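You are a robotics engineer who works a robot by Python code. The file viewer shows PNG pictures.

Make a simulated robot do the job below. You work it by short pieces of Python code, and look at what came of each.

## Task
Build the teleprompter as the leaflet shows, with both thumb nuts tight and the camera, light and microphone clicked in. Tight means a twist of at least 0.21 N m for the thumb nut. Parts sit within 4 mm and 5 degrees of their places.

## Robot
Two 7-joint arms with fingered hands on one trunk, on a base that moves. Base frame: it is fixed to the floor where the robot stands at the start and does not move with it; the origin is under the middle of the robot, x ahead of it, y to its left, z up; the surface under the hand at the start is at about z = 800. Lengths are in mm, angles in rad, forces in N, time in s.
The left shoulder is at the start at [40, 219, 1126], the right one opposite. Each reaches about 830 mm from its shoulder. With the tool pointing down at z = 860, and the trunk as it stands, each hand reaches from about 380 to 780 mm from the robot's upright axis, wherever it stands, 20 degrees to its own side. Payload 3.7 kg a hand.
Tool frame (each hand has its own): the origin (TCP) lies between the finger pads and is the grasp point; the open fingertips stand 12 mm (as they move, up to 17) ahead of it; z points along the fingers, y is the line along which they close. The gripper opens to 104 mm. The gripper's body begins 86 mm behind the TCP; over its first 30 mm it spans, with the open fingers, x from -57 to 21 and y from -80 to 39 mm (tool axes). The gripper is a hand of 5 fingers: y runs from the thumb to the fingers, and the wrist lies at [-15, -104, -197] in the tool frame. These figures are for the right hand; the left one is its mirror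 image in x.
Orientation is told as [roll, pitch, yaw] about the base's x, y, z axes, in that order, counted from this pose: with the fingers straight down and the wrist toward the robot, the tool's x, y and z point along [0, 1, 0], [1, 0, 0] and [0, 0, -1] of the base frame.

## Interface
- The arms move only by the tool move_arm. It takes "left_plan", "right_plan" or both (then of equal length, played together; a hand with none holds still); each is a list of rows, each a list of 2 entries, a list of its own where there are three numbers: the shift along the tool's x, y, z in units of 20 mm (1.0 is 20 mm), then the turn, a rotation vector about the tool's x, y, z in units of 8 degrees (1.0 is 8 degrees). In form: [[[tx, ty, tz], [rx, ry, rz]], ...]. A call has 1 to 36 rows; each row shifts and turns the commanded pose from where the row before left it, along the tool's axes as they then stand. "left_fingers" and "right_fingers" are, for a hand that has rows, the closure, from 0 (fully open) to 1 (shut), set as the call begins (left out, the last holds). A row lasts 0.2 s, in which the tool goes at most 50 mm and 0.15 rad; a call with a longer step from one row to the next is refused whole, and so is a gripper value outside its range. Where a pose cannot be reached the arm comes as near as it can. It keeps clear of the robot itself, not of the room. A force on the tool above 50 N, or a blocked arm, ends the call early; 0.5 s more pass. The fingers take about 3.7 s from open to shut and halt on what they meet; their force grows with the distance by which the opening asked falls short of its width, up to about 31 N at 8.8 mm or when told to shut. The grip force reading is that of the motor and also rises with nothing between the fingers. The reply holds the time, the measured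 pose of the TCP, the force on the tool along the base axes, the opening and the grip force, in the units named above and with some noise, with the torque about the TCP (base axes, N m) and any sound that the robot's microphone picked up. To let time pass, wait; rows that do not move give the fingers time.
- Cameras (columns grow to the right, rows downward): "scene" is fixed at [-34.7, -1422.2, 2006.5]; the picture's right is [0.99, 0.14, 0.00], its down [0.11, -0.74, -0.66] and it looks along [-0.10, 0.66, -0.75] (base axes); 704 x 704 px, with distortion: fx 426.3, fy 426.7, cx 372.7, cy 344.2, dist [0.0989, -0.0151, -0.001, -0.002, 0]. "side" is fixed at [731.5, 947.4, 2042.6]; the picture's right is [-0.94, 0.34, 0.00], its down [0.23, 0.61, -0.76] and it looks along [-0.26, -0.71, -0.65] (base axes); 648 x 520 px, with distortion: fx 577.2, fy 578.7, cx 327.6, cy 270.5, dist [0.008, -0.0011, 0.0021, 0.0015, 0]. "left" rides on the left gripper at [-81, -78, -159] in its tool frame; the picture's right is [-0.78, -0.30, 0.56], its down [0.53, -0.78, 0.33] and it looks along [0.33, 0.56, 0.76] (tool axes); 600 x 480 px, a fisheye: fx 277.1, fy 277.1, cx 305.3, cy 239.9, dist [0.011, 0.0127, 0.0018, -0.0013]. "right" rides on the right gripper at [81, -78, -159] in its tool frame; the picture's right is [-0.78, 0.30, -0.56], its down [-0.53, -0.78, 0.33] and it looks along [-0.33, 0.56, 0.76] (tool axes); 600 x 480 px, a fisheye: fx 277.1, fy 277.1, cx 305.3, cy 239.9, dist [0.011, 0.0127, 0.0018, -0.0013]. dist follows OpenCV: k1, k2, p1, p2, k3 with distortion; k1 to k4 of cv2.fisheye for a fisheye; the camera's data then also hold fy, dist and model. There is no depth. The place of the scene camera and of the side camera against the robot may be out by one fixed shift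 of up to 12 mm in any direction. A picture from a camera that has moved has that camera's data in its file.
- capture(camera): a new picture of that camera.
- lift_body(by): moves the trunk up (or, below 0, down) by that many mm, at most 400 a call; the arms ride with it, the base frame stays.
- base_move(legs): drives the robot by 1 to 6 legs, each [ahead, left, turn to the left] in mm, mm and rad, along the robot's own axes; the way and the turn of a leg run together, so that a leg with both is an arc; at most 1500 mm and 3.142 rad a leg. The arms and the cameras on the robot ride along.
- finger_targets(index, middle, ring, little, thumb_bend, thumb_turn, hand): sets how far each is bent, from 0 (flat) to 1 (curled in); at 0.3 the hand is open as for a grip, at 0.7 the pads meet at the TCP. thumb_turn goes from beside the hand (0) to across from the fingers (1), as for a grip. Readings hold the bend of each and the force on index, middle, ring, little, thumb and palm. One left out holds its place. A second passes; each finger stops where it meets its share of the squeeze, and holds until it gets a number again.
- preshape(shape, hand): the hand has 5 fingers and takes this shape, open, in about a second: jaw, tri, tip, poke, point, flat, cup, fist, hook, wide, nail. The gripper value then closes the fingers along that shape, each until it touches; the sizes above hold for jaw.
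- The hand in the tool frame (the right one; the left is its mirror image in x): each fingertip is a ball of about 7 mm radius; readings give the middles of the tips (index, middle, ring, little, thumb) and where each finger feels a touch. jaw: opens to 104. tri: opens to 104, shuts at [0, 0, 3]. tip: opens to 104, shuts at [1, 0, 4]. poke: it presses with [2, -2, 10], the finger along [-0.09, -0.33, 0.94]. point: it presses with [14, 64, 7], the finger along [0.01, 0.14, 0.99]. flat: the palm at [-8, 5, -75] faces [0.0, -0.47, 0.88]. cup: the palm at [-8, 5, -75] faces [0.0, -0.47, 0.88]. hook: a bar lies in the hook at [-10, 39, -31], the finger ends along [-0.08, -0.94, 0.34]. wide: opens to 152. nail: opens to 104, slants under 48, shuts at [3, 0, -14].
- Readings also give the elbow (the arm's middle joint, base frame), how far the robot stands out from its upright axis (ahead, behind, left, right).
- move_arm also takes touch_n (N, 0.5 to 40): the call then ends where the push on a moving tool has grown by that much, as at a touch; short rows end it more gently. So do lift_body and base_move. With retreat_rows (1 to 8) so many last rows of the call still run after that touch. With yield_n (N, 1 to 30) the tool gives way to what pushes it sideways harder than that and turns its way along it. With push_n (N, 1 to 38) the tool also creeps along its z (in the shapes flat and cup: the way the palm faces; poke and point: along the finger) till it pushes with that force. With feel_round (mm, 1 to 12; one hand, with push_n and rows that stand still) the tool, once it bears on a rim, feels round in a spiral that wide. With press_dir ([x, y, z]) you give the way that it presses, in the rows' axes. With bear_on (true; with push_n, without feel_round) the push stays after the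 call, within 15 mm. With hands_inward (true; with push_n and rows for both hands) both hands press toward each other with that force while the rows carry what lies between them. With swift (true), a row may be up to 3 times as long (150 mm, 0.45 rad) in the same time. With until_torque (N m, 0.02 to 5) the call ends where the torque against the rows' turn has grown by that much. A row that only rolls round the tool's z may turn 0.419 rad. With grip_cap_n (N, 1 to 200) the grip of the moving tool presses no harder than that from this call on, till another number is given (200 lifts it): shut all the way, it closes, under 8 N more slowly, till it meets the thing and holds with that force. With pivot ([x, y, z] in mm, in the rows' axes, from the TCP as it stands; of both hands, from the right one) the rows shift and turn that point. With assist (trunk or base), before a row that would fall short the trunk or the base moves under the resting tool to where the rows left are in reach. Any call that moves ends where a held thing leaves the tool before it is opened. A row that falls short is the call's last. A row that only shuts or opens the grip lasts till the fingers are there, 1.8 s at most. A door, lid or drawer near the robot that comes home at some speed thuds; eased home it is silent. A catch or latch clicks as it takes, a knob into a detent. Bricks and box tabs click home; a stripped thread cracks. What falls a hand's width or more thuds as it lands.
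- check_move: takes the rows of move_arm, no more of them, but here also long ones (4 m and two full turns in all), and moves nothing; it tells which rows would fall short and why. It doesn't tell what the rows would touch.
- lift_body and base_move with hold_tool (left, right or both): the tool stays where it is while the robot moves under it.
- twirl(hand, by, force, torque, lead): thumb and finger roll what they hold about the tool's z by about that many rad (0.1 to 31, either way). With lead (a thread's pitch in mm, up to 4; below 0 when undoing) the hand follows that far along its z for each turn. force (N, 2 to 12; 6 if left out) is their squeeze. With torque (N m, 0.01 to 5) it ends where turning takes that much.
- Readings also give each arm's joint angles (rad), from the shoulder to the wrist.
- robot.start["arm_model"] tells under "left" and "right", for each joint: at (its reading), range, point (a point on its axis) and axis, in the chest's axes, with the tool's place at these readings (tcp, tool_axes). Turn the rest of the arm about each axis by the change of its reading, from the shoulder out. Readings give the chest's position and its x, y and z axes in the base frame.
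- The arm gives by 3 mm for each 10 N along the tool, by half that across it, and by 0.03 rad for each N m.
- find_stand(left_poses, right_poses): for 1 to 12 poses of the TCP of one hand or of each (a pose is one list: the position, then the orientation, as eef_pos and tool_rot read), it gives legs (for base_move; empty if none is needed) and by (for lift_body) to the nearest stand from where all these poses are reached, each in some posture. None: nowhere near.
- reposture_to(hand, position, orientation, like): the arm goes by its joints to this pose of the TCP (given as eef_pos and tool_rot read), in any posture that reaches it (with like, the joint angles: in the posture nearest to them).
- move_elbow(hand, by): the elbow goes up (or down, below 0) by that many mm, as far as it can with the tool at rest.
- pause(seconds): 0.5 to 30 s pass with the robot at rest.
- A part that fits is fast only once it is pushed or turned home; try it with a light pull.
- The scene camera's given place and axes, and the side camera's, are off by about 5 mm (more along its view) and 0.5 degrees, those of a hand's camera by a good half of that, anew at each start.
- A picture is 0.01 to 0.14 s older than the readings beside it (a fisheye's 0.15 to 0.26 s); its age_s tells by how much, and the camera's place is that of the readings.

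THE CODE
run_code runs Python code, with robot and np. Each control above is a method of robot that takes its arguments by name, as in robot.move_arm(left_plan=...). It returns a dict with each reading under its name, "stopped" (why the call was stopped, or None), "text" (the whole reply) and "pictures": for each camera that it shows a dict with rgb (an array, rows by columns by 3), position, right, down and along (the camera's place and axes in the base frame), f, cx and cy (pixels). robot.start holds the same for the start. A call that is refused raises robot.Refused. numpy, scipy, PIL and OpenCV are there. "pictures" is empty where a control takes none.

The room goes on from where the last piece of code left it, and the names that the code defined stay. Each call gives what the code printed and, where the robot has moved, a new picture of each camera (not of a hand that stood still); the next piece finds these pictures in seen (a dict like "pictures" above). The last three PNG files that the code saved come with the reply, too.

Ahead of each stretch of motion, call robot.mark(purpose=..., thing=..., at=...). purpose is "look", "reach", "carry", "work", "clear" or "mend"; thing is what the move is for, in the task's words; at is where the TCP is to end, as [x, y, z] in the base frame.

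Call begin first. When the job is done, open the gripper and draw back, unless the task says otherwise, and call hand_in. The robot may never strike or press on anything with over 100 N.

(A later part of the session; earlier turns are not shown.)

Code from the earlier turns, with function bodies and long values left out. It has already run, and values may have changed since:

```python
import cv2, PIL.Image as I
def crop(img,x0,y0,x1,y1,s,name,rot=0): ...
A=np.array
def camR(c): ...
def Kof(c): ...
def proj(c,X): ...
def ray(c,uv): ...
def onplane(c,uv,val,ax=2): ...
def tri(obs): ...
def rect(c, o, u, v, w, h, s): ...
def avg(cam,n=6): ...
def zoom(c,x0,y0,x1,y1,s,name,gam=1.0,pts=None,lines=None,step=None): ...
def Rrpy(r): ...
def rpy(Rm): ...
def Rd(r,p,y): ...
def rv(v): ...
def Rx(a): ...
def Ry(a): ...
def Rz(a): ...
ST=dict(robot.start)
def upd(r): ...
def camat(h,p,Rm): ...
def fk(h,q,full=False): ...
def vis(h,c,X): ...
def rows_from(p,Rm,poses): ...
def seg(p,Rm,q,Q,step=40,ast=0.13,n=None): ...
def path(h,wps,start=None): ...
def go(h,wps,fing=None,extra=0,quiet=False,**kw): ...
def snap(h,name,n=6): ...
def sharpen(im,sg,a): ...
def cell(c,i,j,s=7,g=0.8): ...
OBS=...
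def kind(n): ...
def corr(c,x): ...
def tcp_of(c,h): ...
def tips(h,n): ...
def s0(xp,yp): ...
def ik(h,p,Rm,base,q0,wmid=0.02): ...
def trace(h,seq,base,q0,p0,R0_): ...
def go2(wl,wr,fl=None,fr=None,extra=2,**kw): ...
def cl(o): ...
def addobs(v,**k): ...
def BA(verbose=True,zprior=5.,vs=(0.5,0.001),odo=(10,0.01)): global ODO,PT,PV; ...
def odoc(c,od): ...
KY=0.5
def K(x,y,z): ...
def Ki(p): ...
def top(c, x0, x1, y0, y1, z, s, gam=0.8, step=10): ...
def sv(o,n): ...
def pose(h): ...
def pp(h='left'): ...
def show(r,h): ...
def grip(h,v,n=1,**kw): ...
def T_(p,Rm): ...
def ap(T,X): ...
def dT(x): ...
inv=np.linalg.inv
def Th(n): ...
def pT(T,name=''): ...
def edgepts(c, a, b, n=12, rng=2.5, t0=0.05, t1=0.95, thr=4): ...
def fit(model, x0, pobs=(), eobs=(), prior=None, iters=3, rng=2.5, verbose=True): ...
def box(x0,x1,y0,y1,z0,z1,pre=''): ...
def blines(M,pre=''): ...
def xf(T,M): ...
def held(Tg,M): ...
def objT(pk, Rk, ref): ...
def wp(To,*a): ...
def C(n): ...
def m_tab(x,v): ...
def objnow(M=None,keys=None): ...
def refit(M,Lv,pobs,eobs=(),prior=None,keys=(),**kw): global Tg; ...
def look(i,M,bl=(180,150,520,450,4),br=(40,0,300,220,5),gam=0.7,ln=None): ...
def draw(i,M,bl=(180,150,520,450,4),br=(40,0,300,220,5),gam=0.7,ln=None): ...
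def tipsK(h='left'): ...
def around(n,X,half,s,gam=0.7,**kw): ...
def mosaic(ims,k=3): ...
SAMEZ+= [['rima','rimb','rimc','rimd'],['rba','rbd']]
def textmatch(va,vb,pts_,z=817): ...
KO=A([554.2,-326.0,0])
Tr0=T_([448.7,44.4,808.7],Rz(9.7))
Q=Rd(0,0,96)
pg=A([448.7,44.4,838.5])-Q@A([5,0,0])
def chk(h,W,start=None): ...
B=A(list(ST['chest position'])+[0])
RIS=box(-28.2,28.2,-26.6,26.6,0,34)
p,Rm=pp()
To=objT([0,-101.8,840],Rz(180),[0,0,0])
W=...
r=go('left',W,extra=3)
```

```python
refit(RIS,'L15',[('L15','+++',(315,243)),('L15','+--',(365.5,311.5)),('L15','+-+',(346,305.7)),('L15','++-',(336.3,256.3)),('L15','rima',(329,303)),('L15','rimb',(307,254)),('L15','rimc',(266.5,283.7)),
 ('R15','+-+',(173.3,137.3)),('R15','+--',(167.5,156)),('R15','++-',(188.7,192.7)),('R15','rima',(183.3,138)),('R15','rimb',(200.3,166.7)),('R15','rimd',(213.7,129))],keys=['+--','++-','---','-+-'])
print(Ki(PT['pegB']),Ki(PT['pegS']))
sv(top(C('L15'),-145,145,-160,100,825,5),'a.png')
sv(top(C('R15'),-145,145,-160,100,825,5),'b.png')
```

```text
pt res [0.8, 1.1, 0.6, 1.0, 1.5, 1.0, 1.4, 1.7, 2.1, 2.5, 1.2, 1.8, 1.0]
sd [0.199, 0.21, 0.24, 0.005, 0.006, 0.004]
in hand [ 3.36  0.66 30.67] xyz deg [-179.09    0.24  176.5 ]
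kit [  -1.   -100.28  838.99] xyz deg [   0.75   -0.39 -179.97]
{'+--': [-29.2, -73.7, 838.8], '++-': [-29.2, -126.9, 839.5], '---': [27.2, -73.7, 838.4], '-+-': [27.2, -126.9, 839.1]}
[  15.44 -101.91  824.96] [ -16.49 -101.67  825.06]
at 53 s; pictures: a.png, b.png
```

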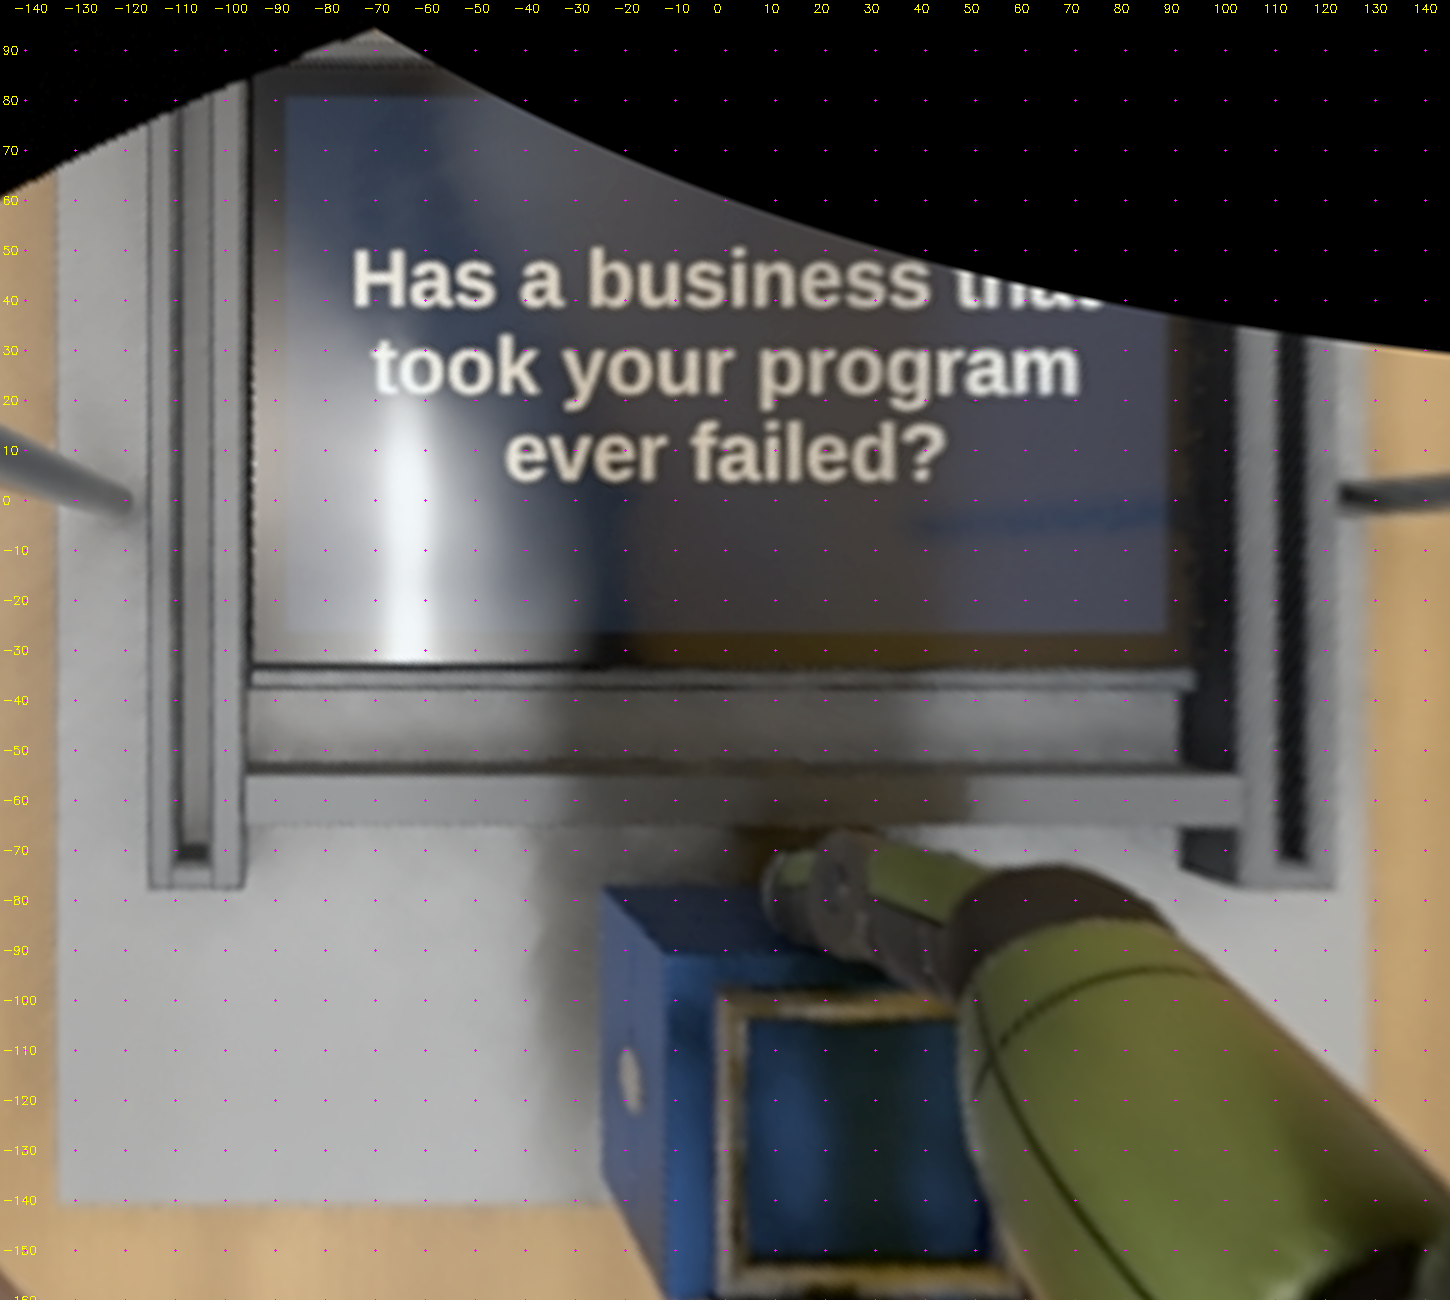

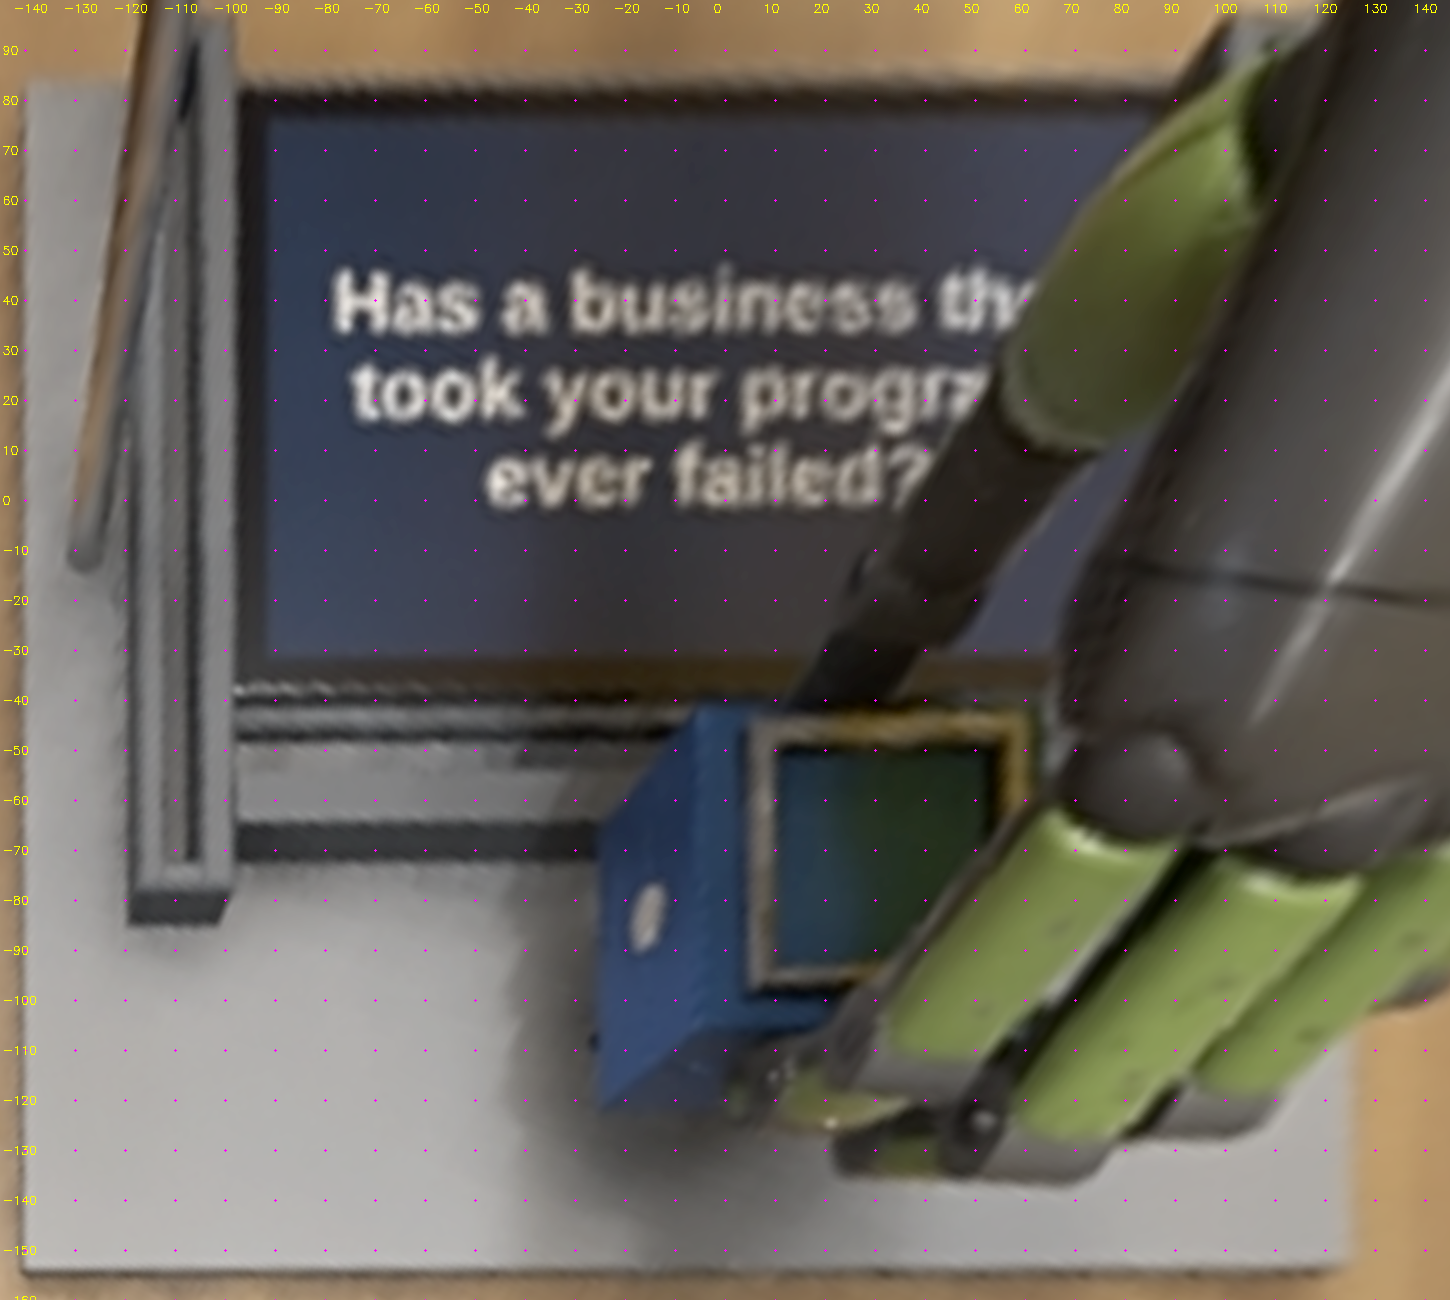

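```python
def fromtop(v,x,y,z): return tuple(proj(C(v),K(x,y,z))[0])
addobs('L15',cNb=fromtop('L15',-115.3,-77.6,825),cFb=fromtop('L15',122,-77.7,825),pNR=fromtop('L15',-133.5,-141,825))
addobs('R4',cNb=fromtop('R15',-119,-77.5,825),cFb=(256,136.3))
addobs('L7',cFb=(491.7,290.5),cNb=(325.5,399.3)); addobs('L9',cFb=(487.3,275.7),cNb=(324,396.3)); addobs('L10',cFb=(494.2,285.5),cNb=(318,392.5)); addobs('L11',cFb=(488.7,279.3),cNb=(318.5,385)); addobs('L12',cFb=(541,351)); addobs('L13',cFb=(562.7,382.3))
SAMEZ+=[['cNb','cFb'],['tx0','tx1','tx2','tx3']]
def addtext(vb,va='L13',ids=range(4)):
    for i in ids:
        x,y,z=Ki(onplane(C(va),OBS['tx%d'%i][va],818.5))
        g=lambda v,h: cv2.GaussianBlur(cv2.cvtColor(rect(C(v),K(x-h,y+h,z),Rz(KY)[:,0],-Rz(KY)[:,1],2*h,2*h,5),cv2.COLOR_RGB2GRAY),(0,0),3).astype(np.float32)
        hp=lambda a: a-cv2.GaussianBlur(a,(0,0),10)
        m=cv2.matchTemplate(hp(g(vb,17)),hp(g(va,12)),cv2.TM_CCOEFF_NORMED); _,mx,_,l=cv2.minMaxLoc(m); dx,dy=l[0]/5-5,5-l[1]/5
        print(i,round(mx,2),round(dx,1),round(dy,1),end=' | ')
        if mx>0.75: OBS['tx%d'%i][vb]=tuple(proj(C(vb),K(x+dx,y+dy,z))[0])
addtext('L15',ids=[0,2,3])
BA(['pFL','pNL','pNR','pFR','rodN','rodF','pegB','pegS','tblA','cNb','cFb','tx2','tx3','rima','rba'],odo=(0.01,1e-5),vs=(0.7,0.0015))
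for n in ['pFL','pNL','pNR','pFR','rodN','rodF','pegB','pegS','cNb','cFb']: print(n,Ki(PT[n]))
po=[('L15','+++',(315,243)),('L15','+--',(365.5,311.5)),('L15','+-+',(346,305.7)),('L15','++-',(336.3,256.3)),('L15','rima',(329,303)),('L15','rimb',(307,254)),('L15','rimc',(266.5,283.7)),
 ('R15','+-+',(173.3,137.3)),('R15','+--',(167.5,156)),('R15','++-',(188.7,192.7)),('R15','rima',(183.3,138)),('R15','rimb',(200.3,166.7)),('R15','rimd',(213.7,129))]
refit(RIS,'L15',po,keys=['+--','++-','---','-+-'])
```

```text
0 0.95 2.2 0.6 | 2 0.97 2.6 0.4 | 3 0.98 3.0 0.4 | cost 241.98301068881105 odo [-0. -0.] 3.2886145121240034e-06
L [ 2.54 -2.91 -7.08] [-0.03  0.03  0.05] sd [0.54 0.4  0.66] [0.07 0.06 0.06]
R [-0.18  2.14 -3.52] [ 0.2   0.04 -0.1 ] sd [0.63 0.68 0.79] [0.09 0.09 0.09]
SD [-2.56  0.51 -5.47] [-0.01 -0.11 -0.2 ] sd [2.65 2.95 2.63] [0.1  0.09 0.1 ]
SC [11.6  -4.54 -5.77] [-0.31 -0.41  0.34] sd [3.42 3.49 3.37] [0.11 0.12 0.1 ]
L0 [-0.57 -0.17  0.24] [-0.02  0.01  0.01]
L1 [ 0.31 -0.15  0.23] [-0.04 -0.03  0.04]
L10 [0.43 1.06 0.44] [-0.06  0.03  0.03]
L11 [0.53 0.22 1.2 ] [ 0.06  0.02 -0.06]
L12 [-0.01  0.92  0.24] [0.04 0.05 0.03]
L13 [ 0.13 -1.49  0.03] [-0.03  0.02 -0.13]
L14 [ 0.06  0.75 -0.19] [0.04 0.   0.02]
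L15 [-0.59 -0.02 -1.07] [ 0.02  0.03 -0.05]
L2 [ 0.45  0.43 -0.72] [-0.    0.02 -0.01]
L3 [ 0.85 -1.02 -0.02] [-0.07 -0.09  0.  ]
L4 [-0.79 -0.27  0.3 ] [-0.01 -0.02  0.03]
L7 [-0.1  -0.21 -0.89] [-0.   -0.01 -0.01]
L9 [-0.62  0.04 -0.01] [ 0.01  0.02 -0.02]
R0 [-0.4  -0.16  0.38] [-0.08  0.04  0.09]
R1 [ 2.05 -1.61  0.69] [-0.07  0.26  0.01]
R2 [-1.47  5.49  0.82] [0.14 0.24 0.44]
R3 [ 0.82  0.57 -0.16] [ 0.1  -0.05 -0.  ]
R4 [-0.31 -0.47 -0.12] [ 0.02 -0.03 -0.01]
pFL [ 693.63 -225.69  808.78] {'L1': 0.3, 'R0': 0.2, 'R1': 0.6, 'SD0': 0.7, 'SC0': 0.3, 'L2': 0.2, 'L3': 0.6, 'L7': 0.3, 'L13': 0.4, 'L12': 0.2}
pNL [ 415.04 -228.31  808.66] {'R0': 0.5, 'R1': 0.8, 'SD0': 0.3, 'SC0': 0.4, 'L2': 0.4, 'R4': 0.1}
pNR [ 417.58 -476.93  808.79] {'R0': 0.1, 'R1': 0.3, 'SD0': 0.3, 'SC0': 0.3, 'R4': 0.4, 'L7': 0.2, 'L11': 0.2, 'L9': 0.1, 'L10': 0.5, 'L15': 0.2}
pFR [ 695.86 -474.5   809.12] {'R1': 0.2, 'SD0': 0.6, 'L2': 0.1, 'R4': 0.3, 'L12': 0.2}
rodN [ 428.38 -327.63  973.03] {'R0': 0.9, 'R1': 0.2, 'SD0': 0.3, 'SC0': 0.2, 'R4': 0.3}
rodF [ 682.18 -325.2   972.28] {'R1': 0.3, 'SD0': 1.0, 'SC0': 0.2, 'L2': 0.6, 'R4': 0.8, 'L7': 0.3, 'L9': 0.1, 'L10': 0.3}
pegB [ 571.16 -427.85  824.72] {'R1': 0.3, 'SC0': 0.2, 'SD0': 0.1, 'L2': 0.6, 'R4': 0.1, 'L7': 0.3, 'L11': 0.3, 'L12': 1.0, 'L9': 0.4, 'L10': 0.2}
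pegS [ 539.24 -427.96  824.86] {'R1': 0.5, 'SC0': 0.5, 'SD0': 0.1, 'R4': 0.6, 'L7': 0.1, 'L11': 0.4, 'L9': 0.1, 'L10': 0.2}
tblA [ 379.1  -475.33  799.01] {'R0': 0.3, 'R1': 0.3, 'SD0': 0.9, 'R4': 0.3, 'L11': 0.8}
rima [472.63  27.38 846.8 ] {'L0': 0.1, 'R0': 0.3, 'L2': 0.1, 'L7': 0.4, 'L11': 0.4, 'L13': 1.0, 'L14': 0.5}
rba [482.13  22.35 808.19] {'R0': 0.4, 'L2': 0.2, 'L7': 0.4, 'L11': 0.2, 'L14': 0.4}
tx2 [ 520.64 -312.73  818.87] {'L13': 0.0, 'R4': 0.1, 'L15': 0.1}
tx3 [ 590.24 -312.16  818.91] {'L13': 0.0, 'R4': 0.1, 'L15': 0.1}
cNb [ 438.47 -404.55  824.25] {'L15': 0.0, 'R4': 1.5, 'L7': 0.5, 'L9': 0.3, 'L10': 0.2, 'L11': 0.2}
cFb [ 673.35 -402.46  825.25] {'L15': 0.3, 'R4': 0.3, 'L7': 0.6, 'L9': 0.3, 'L10': 0.4, 'L11': 0.3, 'L12': 0.4, 'L13': 0.2}
pFL [140.3   99.09 808.78]
pNL [-138.3    98.9   808.66]
pNR [-137.93 -149.73  808.79]
pFR [ 140.36 -149.73  809.12]
rodN [-125.83   -0.53  973.03]
rodF [127.99  -0.32 972.28]
pegB [  16.07 -102.    824.72]
pegS [ -15.85 -101.82  824.86]
cNb [-116.42  -77.53  824.25]
cFb [118.48 -77.5  825.25]
pt res [0.3, 0.7, 0.5, 0.4, 0.7, 0.3, 0.5, 0.6, 0.7, 1.3, 0.4, 0.6, 0.5]
sd [0.198, 0.208, 0.24, 0.005, 0.006, 0.004]
in hand [ 2.49  0.61 31.47] xyz deg [-179.43    0.06  176.62]
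kit [  -1.87 -100.17  838.18] xyz deg [  0.41  -0.21 179.91]
{'+--': [-30.0, -73.5, 838.1], '++-': [-30.1, -126.7, 838.5], '---': [26.4, -73.6, 837.9], '-+-': [26.3, -126.8, 838.3]}
at 53 s; pictures: none, as the robot has not moved
```

```python
tgt=lambda z: objT([0.2,-101.9,z],Rz(179.9),[0,0,0])
r=go('left',[wp(tgt(829),5)],extra=2); objnow()
r=go('left',[wp(tgt(826.5),3),wp(tgt(807),3)],touch_n=4); objnow()
look(16,RIS,bl=(240,210,440,410,6),br=(110,80,290,240,7))
```

```text
t 53.4 stop None | pos [ 551.2 -427.   859.3] rpy [  0.06   0.34 -92.93] F [-0.02 -0.14 -2.  ] T [0.   0.02 0.02] open 45.5 grip 19.9 ff [10.5  5.9  2.7  0.1 19.2  0. ]
    left_touch: [[-6.0, 27.7, 4.0], [9.7, 25.5, 3.9], [27.5, 25.1, -0.3], -, [0.6, -27.5, 3.0]]
obj(kit) [  -0.59 -101.51  828.58] xyz deg [  0.24  -0.03 179.99]
t 55.8 stop stopped in row 8 (left hand): the force on the tool changed by as much as was asked; the commanded pose now lies on the row's line, as far along as the tool got | pos [ 554.  -428.8  842.3] rpy [ -0.11   0.8  -93.56] F [ 0.6 -0.1 -1.9] T [-0.02  0.   -0.01] open 45.1 grip 20.0 ff [11.   6.2  2.8  0.1 19.7  0. ]
    left_touch: [[-6.2, 27.4, 4.1], [10.0, 26.6, 3.9], [28.2, 25.1, 0.8], -, [0.0, -27.3, 2.7]]
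    stopped in row 8 (left hand): the force on the tool changed by as much as was asked; the commanded pose now lies on the row's line, as far along as the tool got
obj(kit) [   0.85 -102.66  809.42] xyz deg [ -0.25  -0.08 179.36]
at 56 s; pictures: scene, left, side, a.png, b.png
```

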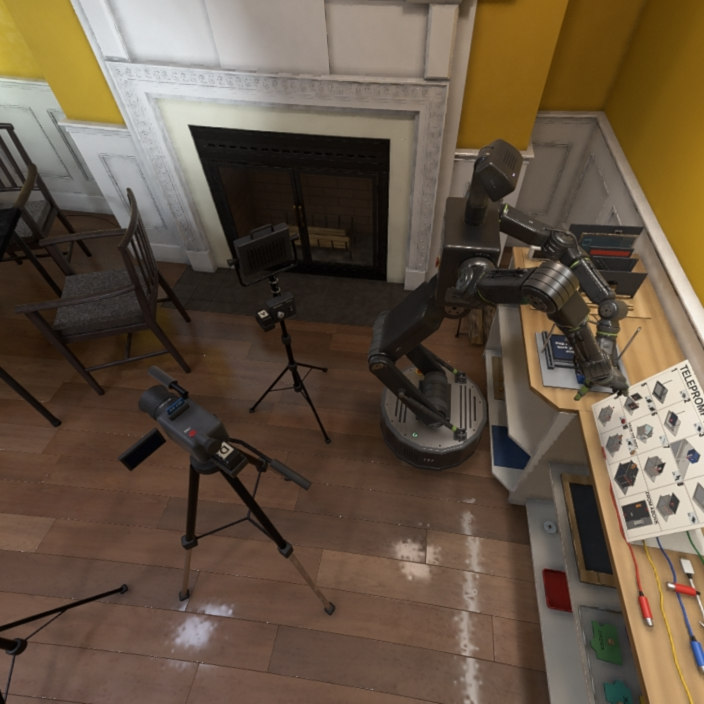

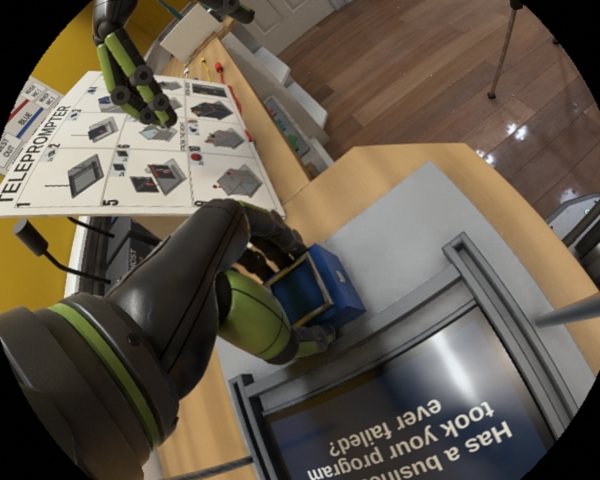

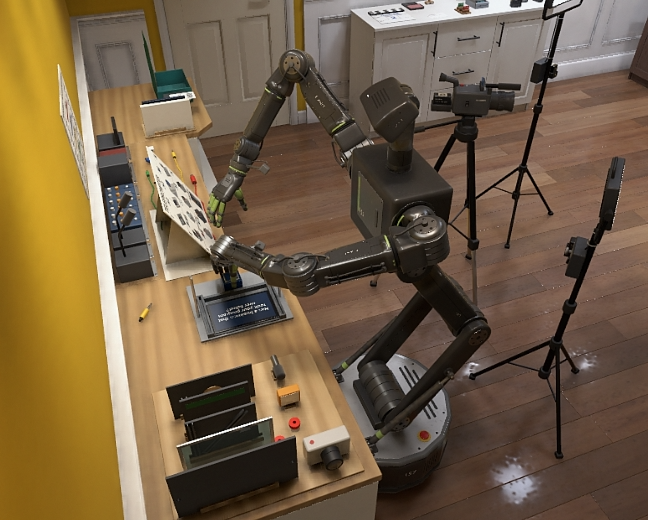

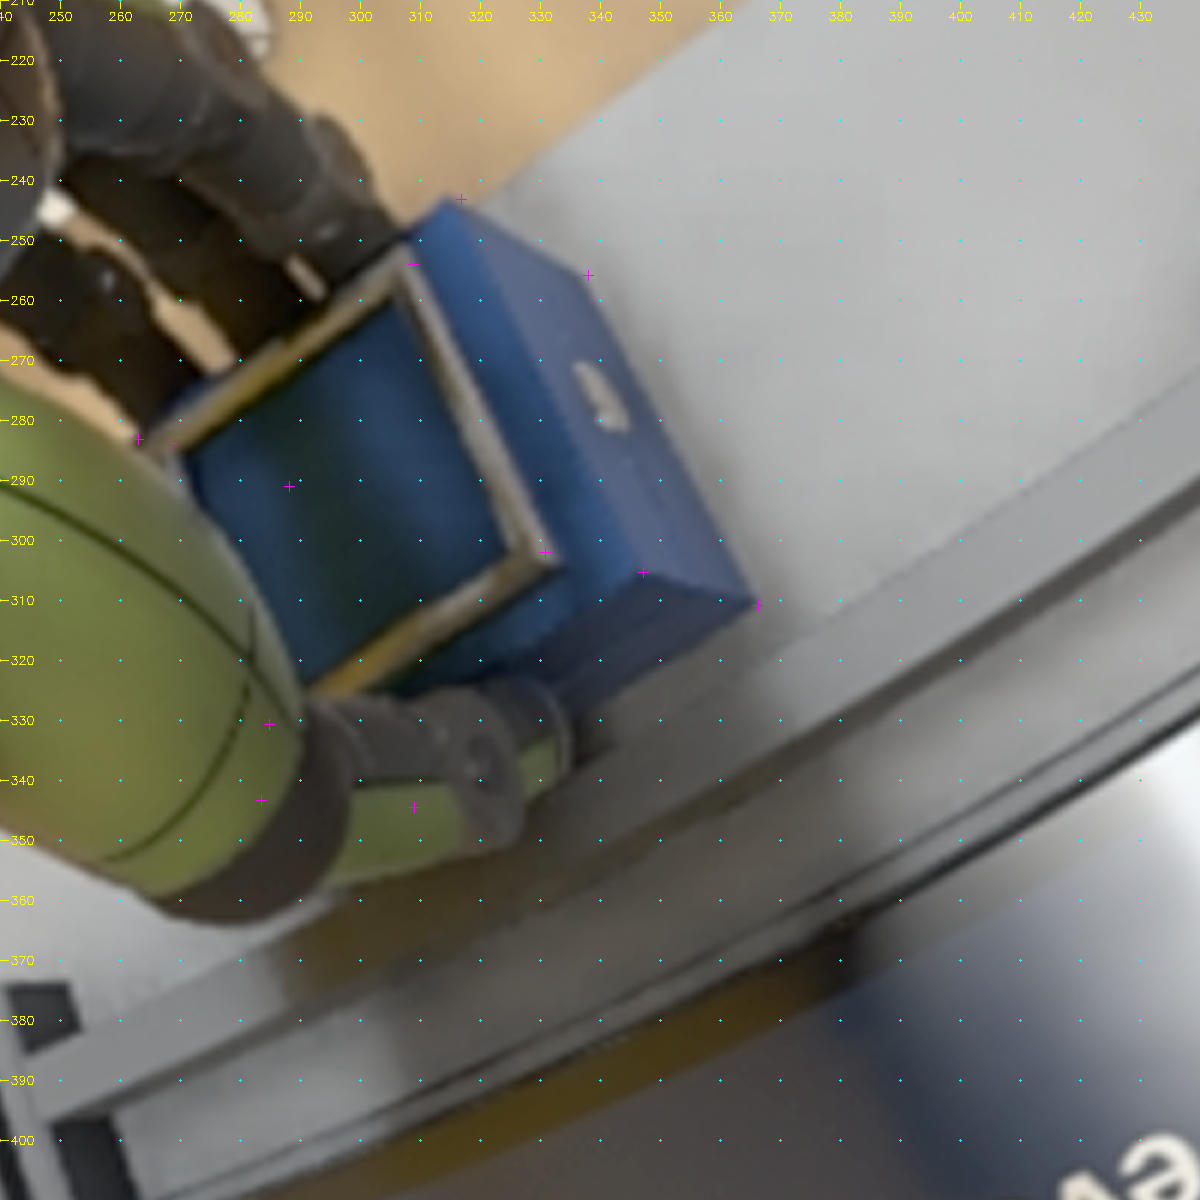

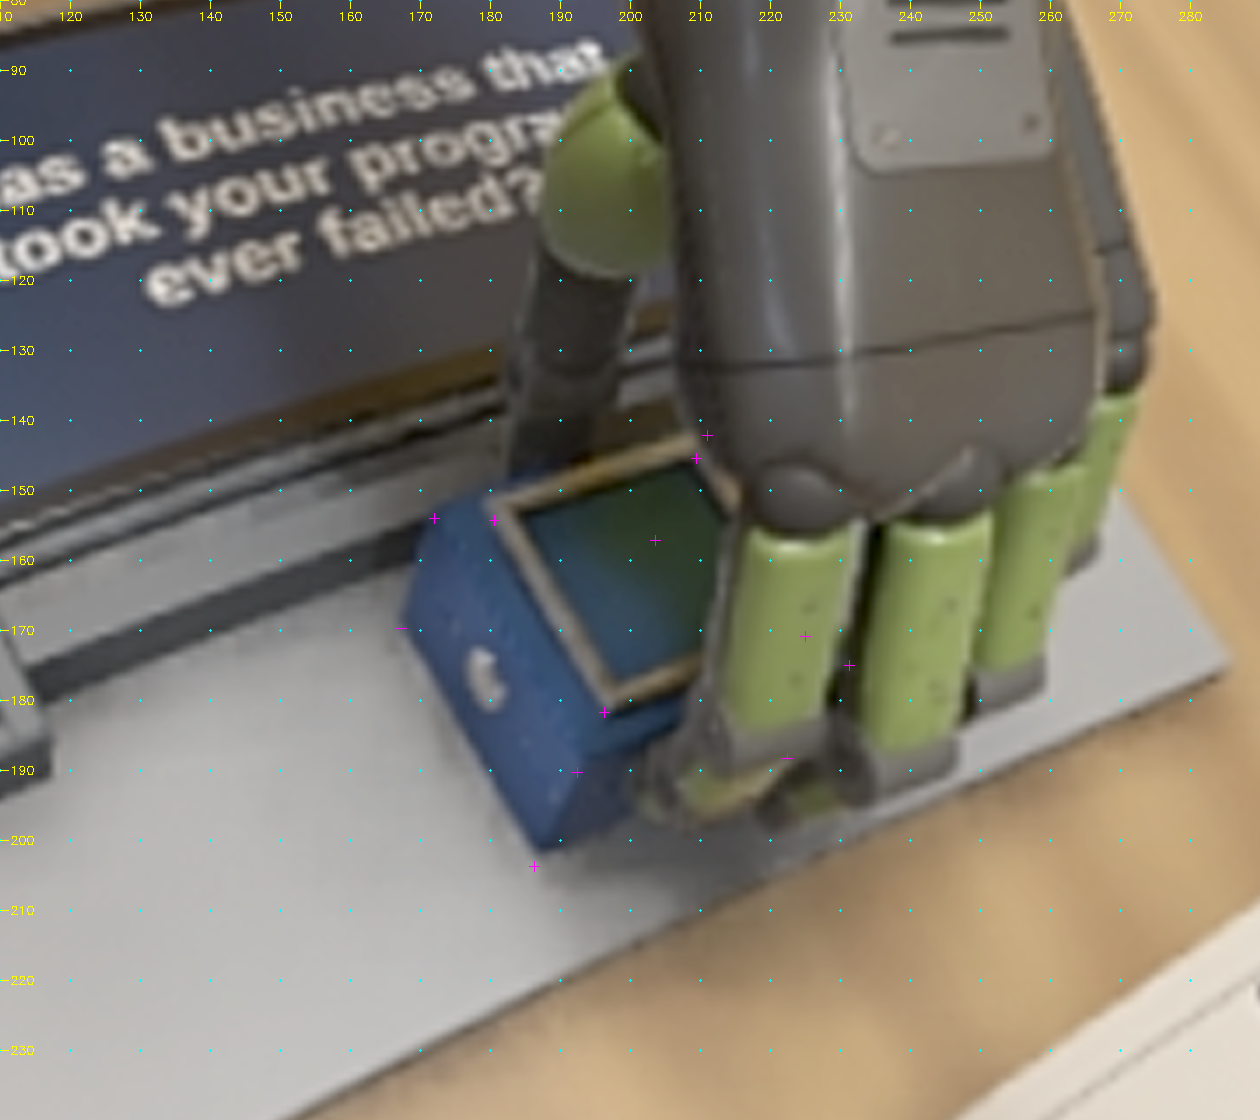

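```python
p,Rm=pose('left')
robot.mark(purpose='work',thing='blue riser',at=list(p-[0,0,1]))
r=go('left',[(p-[0,0,4],Rm,1.5)],touch_n=8); objnow()
p,Rm=pose('left')
robot.mark(purpose='clear',thing='blue riser',at=list(p+[0,0,45]))
r=grip('left',cl(72),1)
r=go('left',[(p+[0,5,45],Rm,25)],extra=3)
look(17,None,bl=(240,210,440,410,6),br=(110,80,290,240,7))
sv(mosaic([around(n,[485,238,845],60,7,0.6) for n in ['L14','SD1']],2),'c.png')
```

```text
t 56.6 stop None | pos [ 554.  -428.9  841.8] rpy [ -0.11   0.8  -93.45] F [0.  1.4 5. ] T [-0.03  0.01  0.01] open 45.1 grip 19.3 ff [10.7  5.8  2.8  0.1 20.7  0. ]
    left_touch: [[-6.3, 26.9, 3.5], [9.7, 26.0, 4.3], [29.0, 24.7, -0.3], -, [0.5, -27.3, 2.1]]
obj(kit) [   1.94 -102.25  810.56] xyz deg [ -0.18   0.02 179.39]
t 58.8 stop None | pos [ 554.2 -429.1  842.5] rpy [ -0.11   0.92 -93.45] F [-0.13  0.09 -0.4 ] T [0.03 0.02 0.01] open 72.0 grip 0.1 ff [0.  0.1 0.  0.  0.1 0.1]
t 59.9 stop None | pos [ 554.9 -423.1  883.5] rpy [ -0.11   0.92 -93.56] F [0.32 0.62 0.16] T [-0.05  0.04  0.03] open 72.0 grip 0.0 ff [0.  0.  0.  0.  0.1 0.1]
at 60 s; pictures: scene, left, side, a.png, b.png, c.png
```

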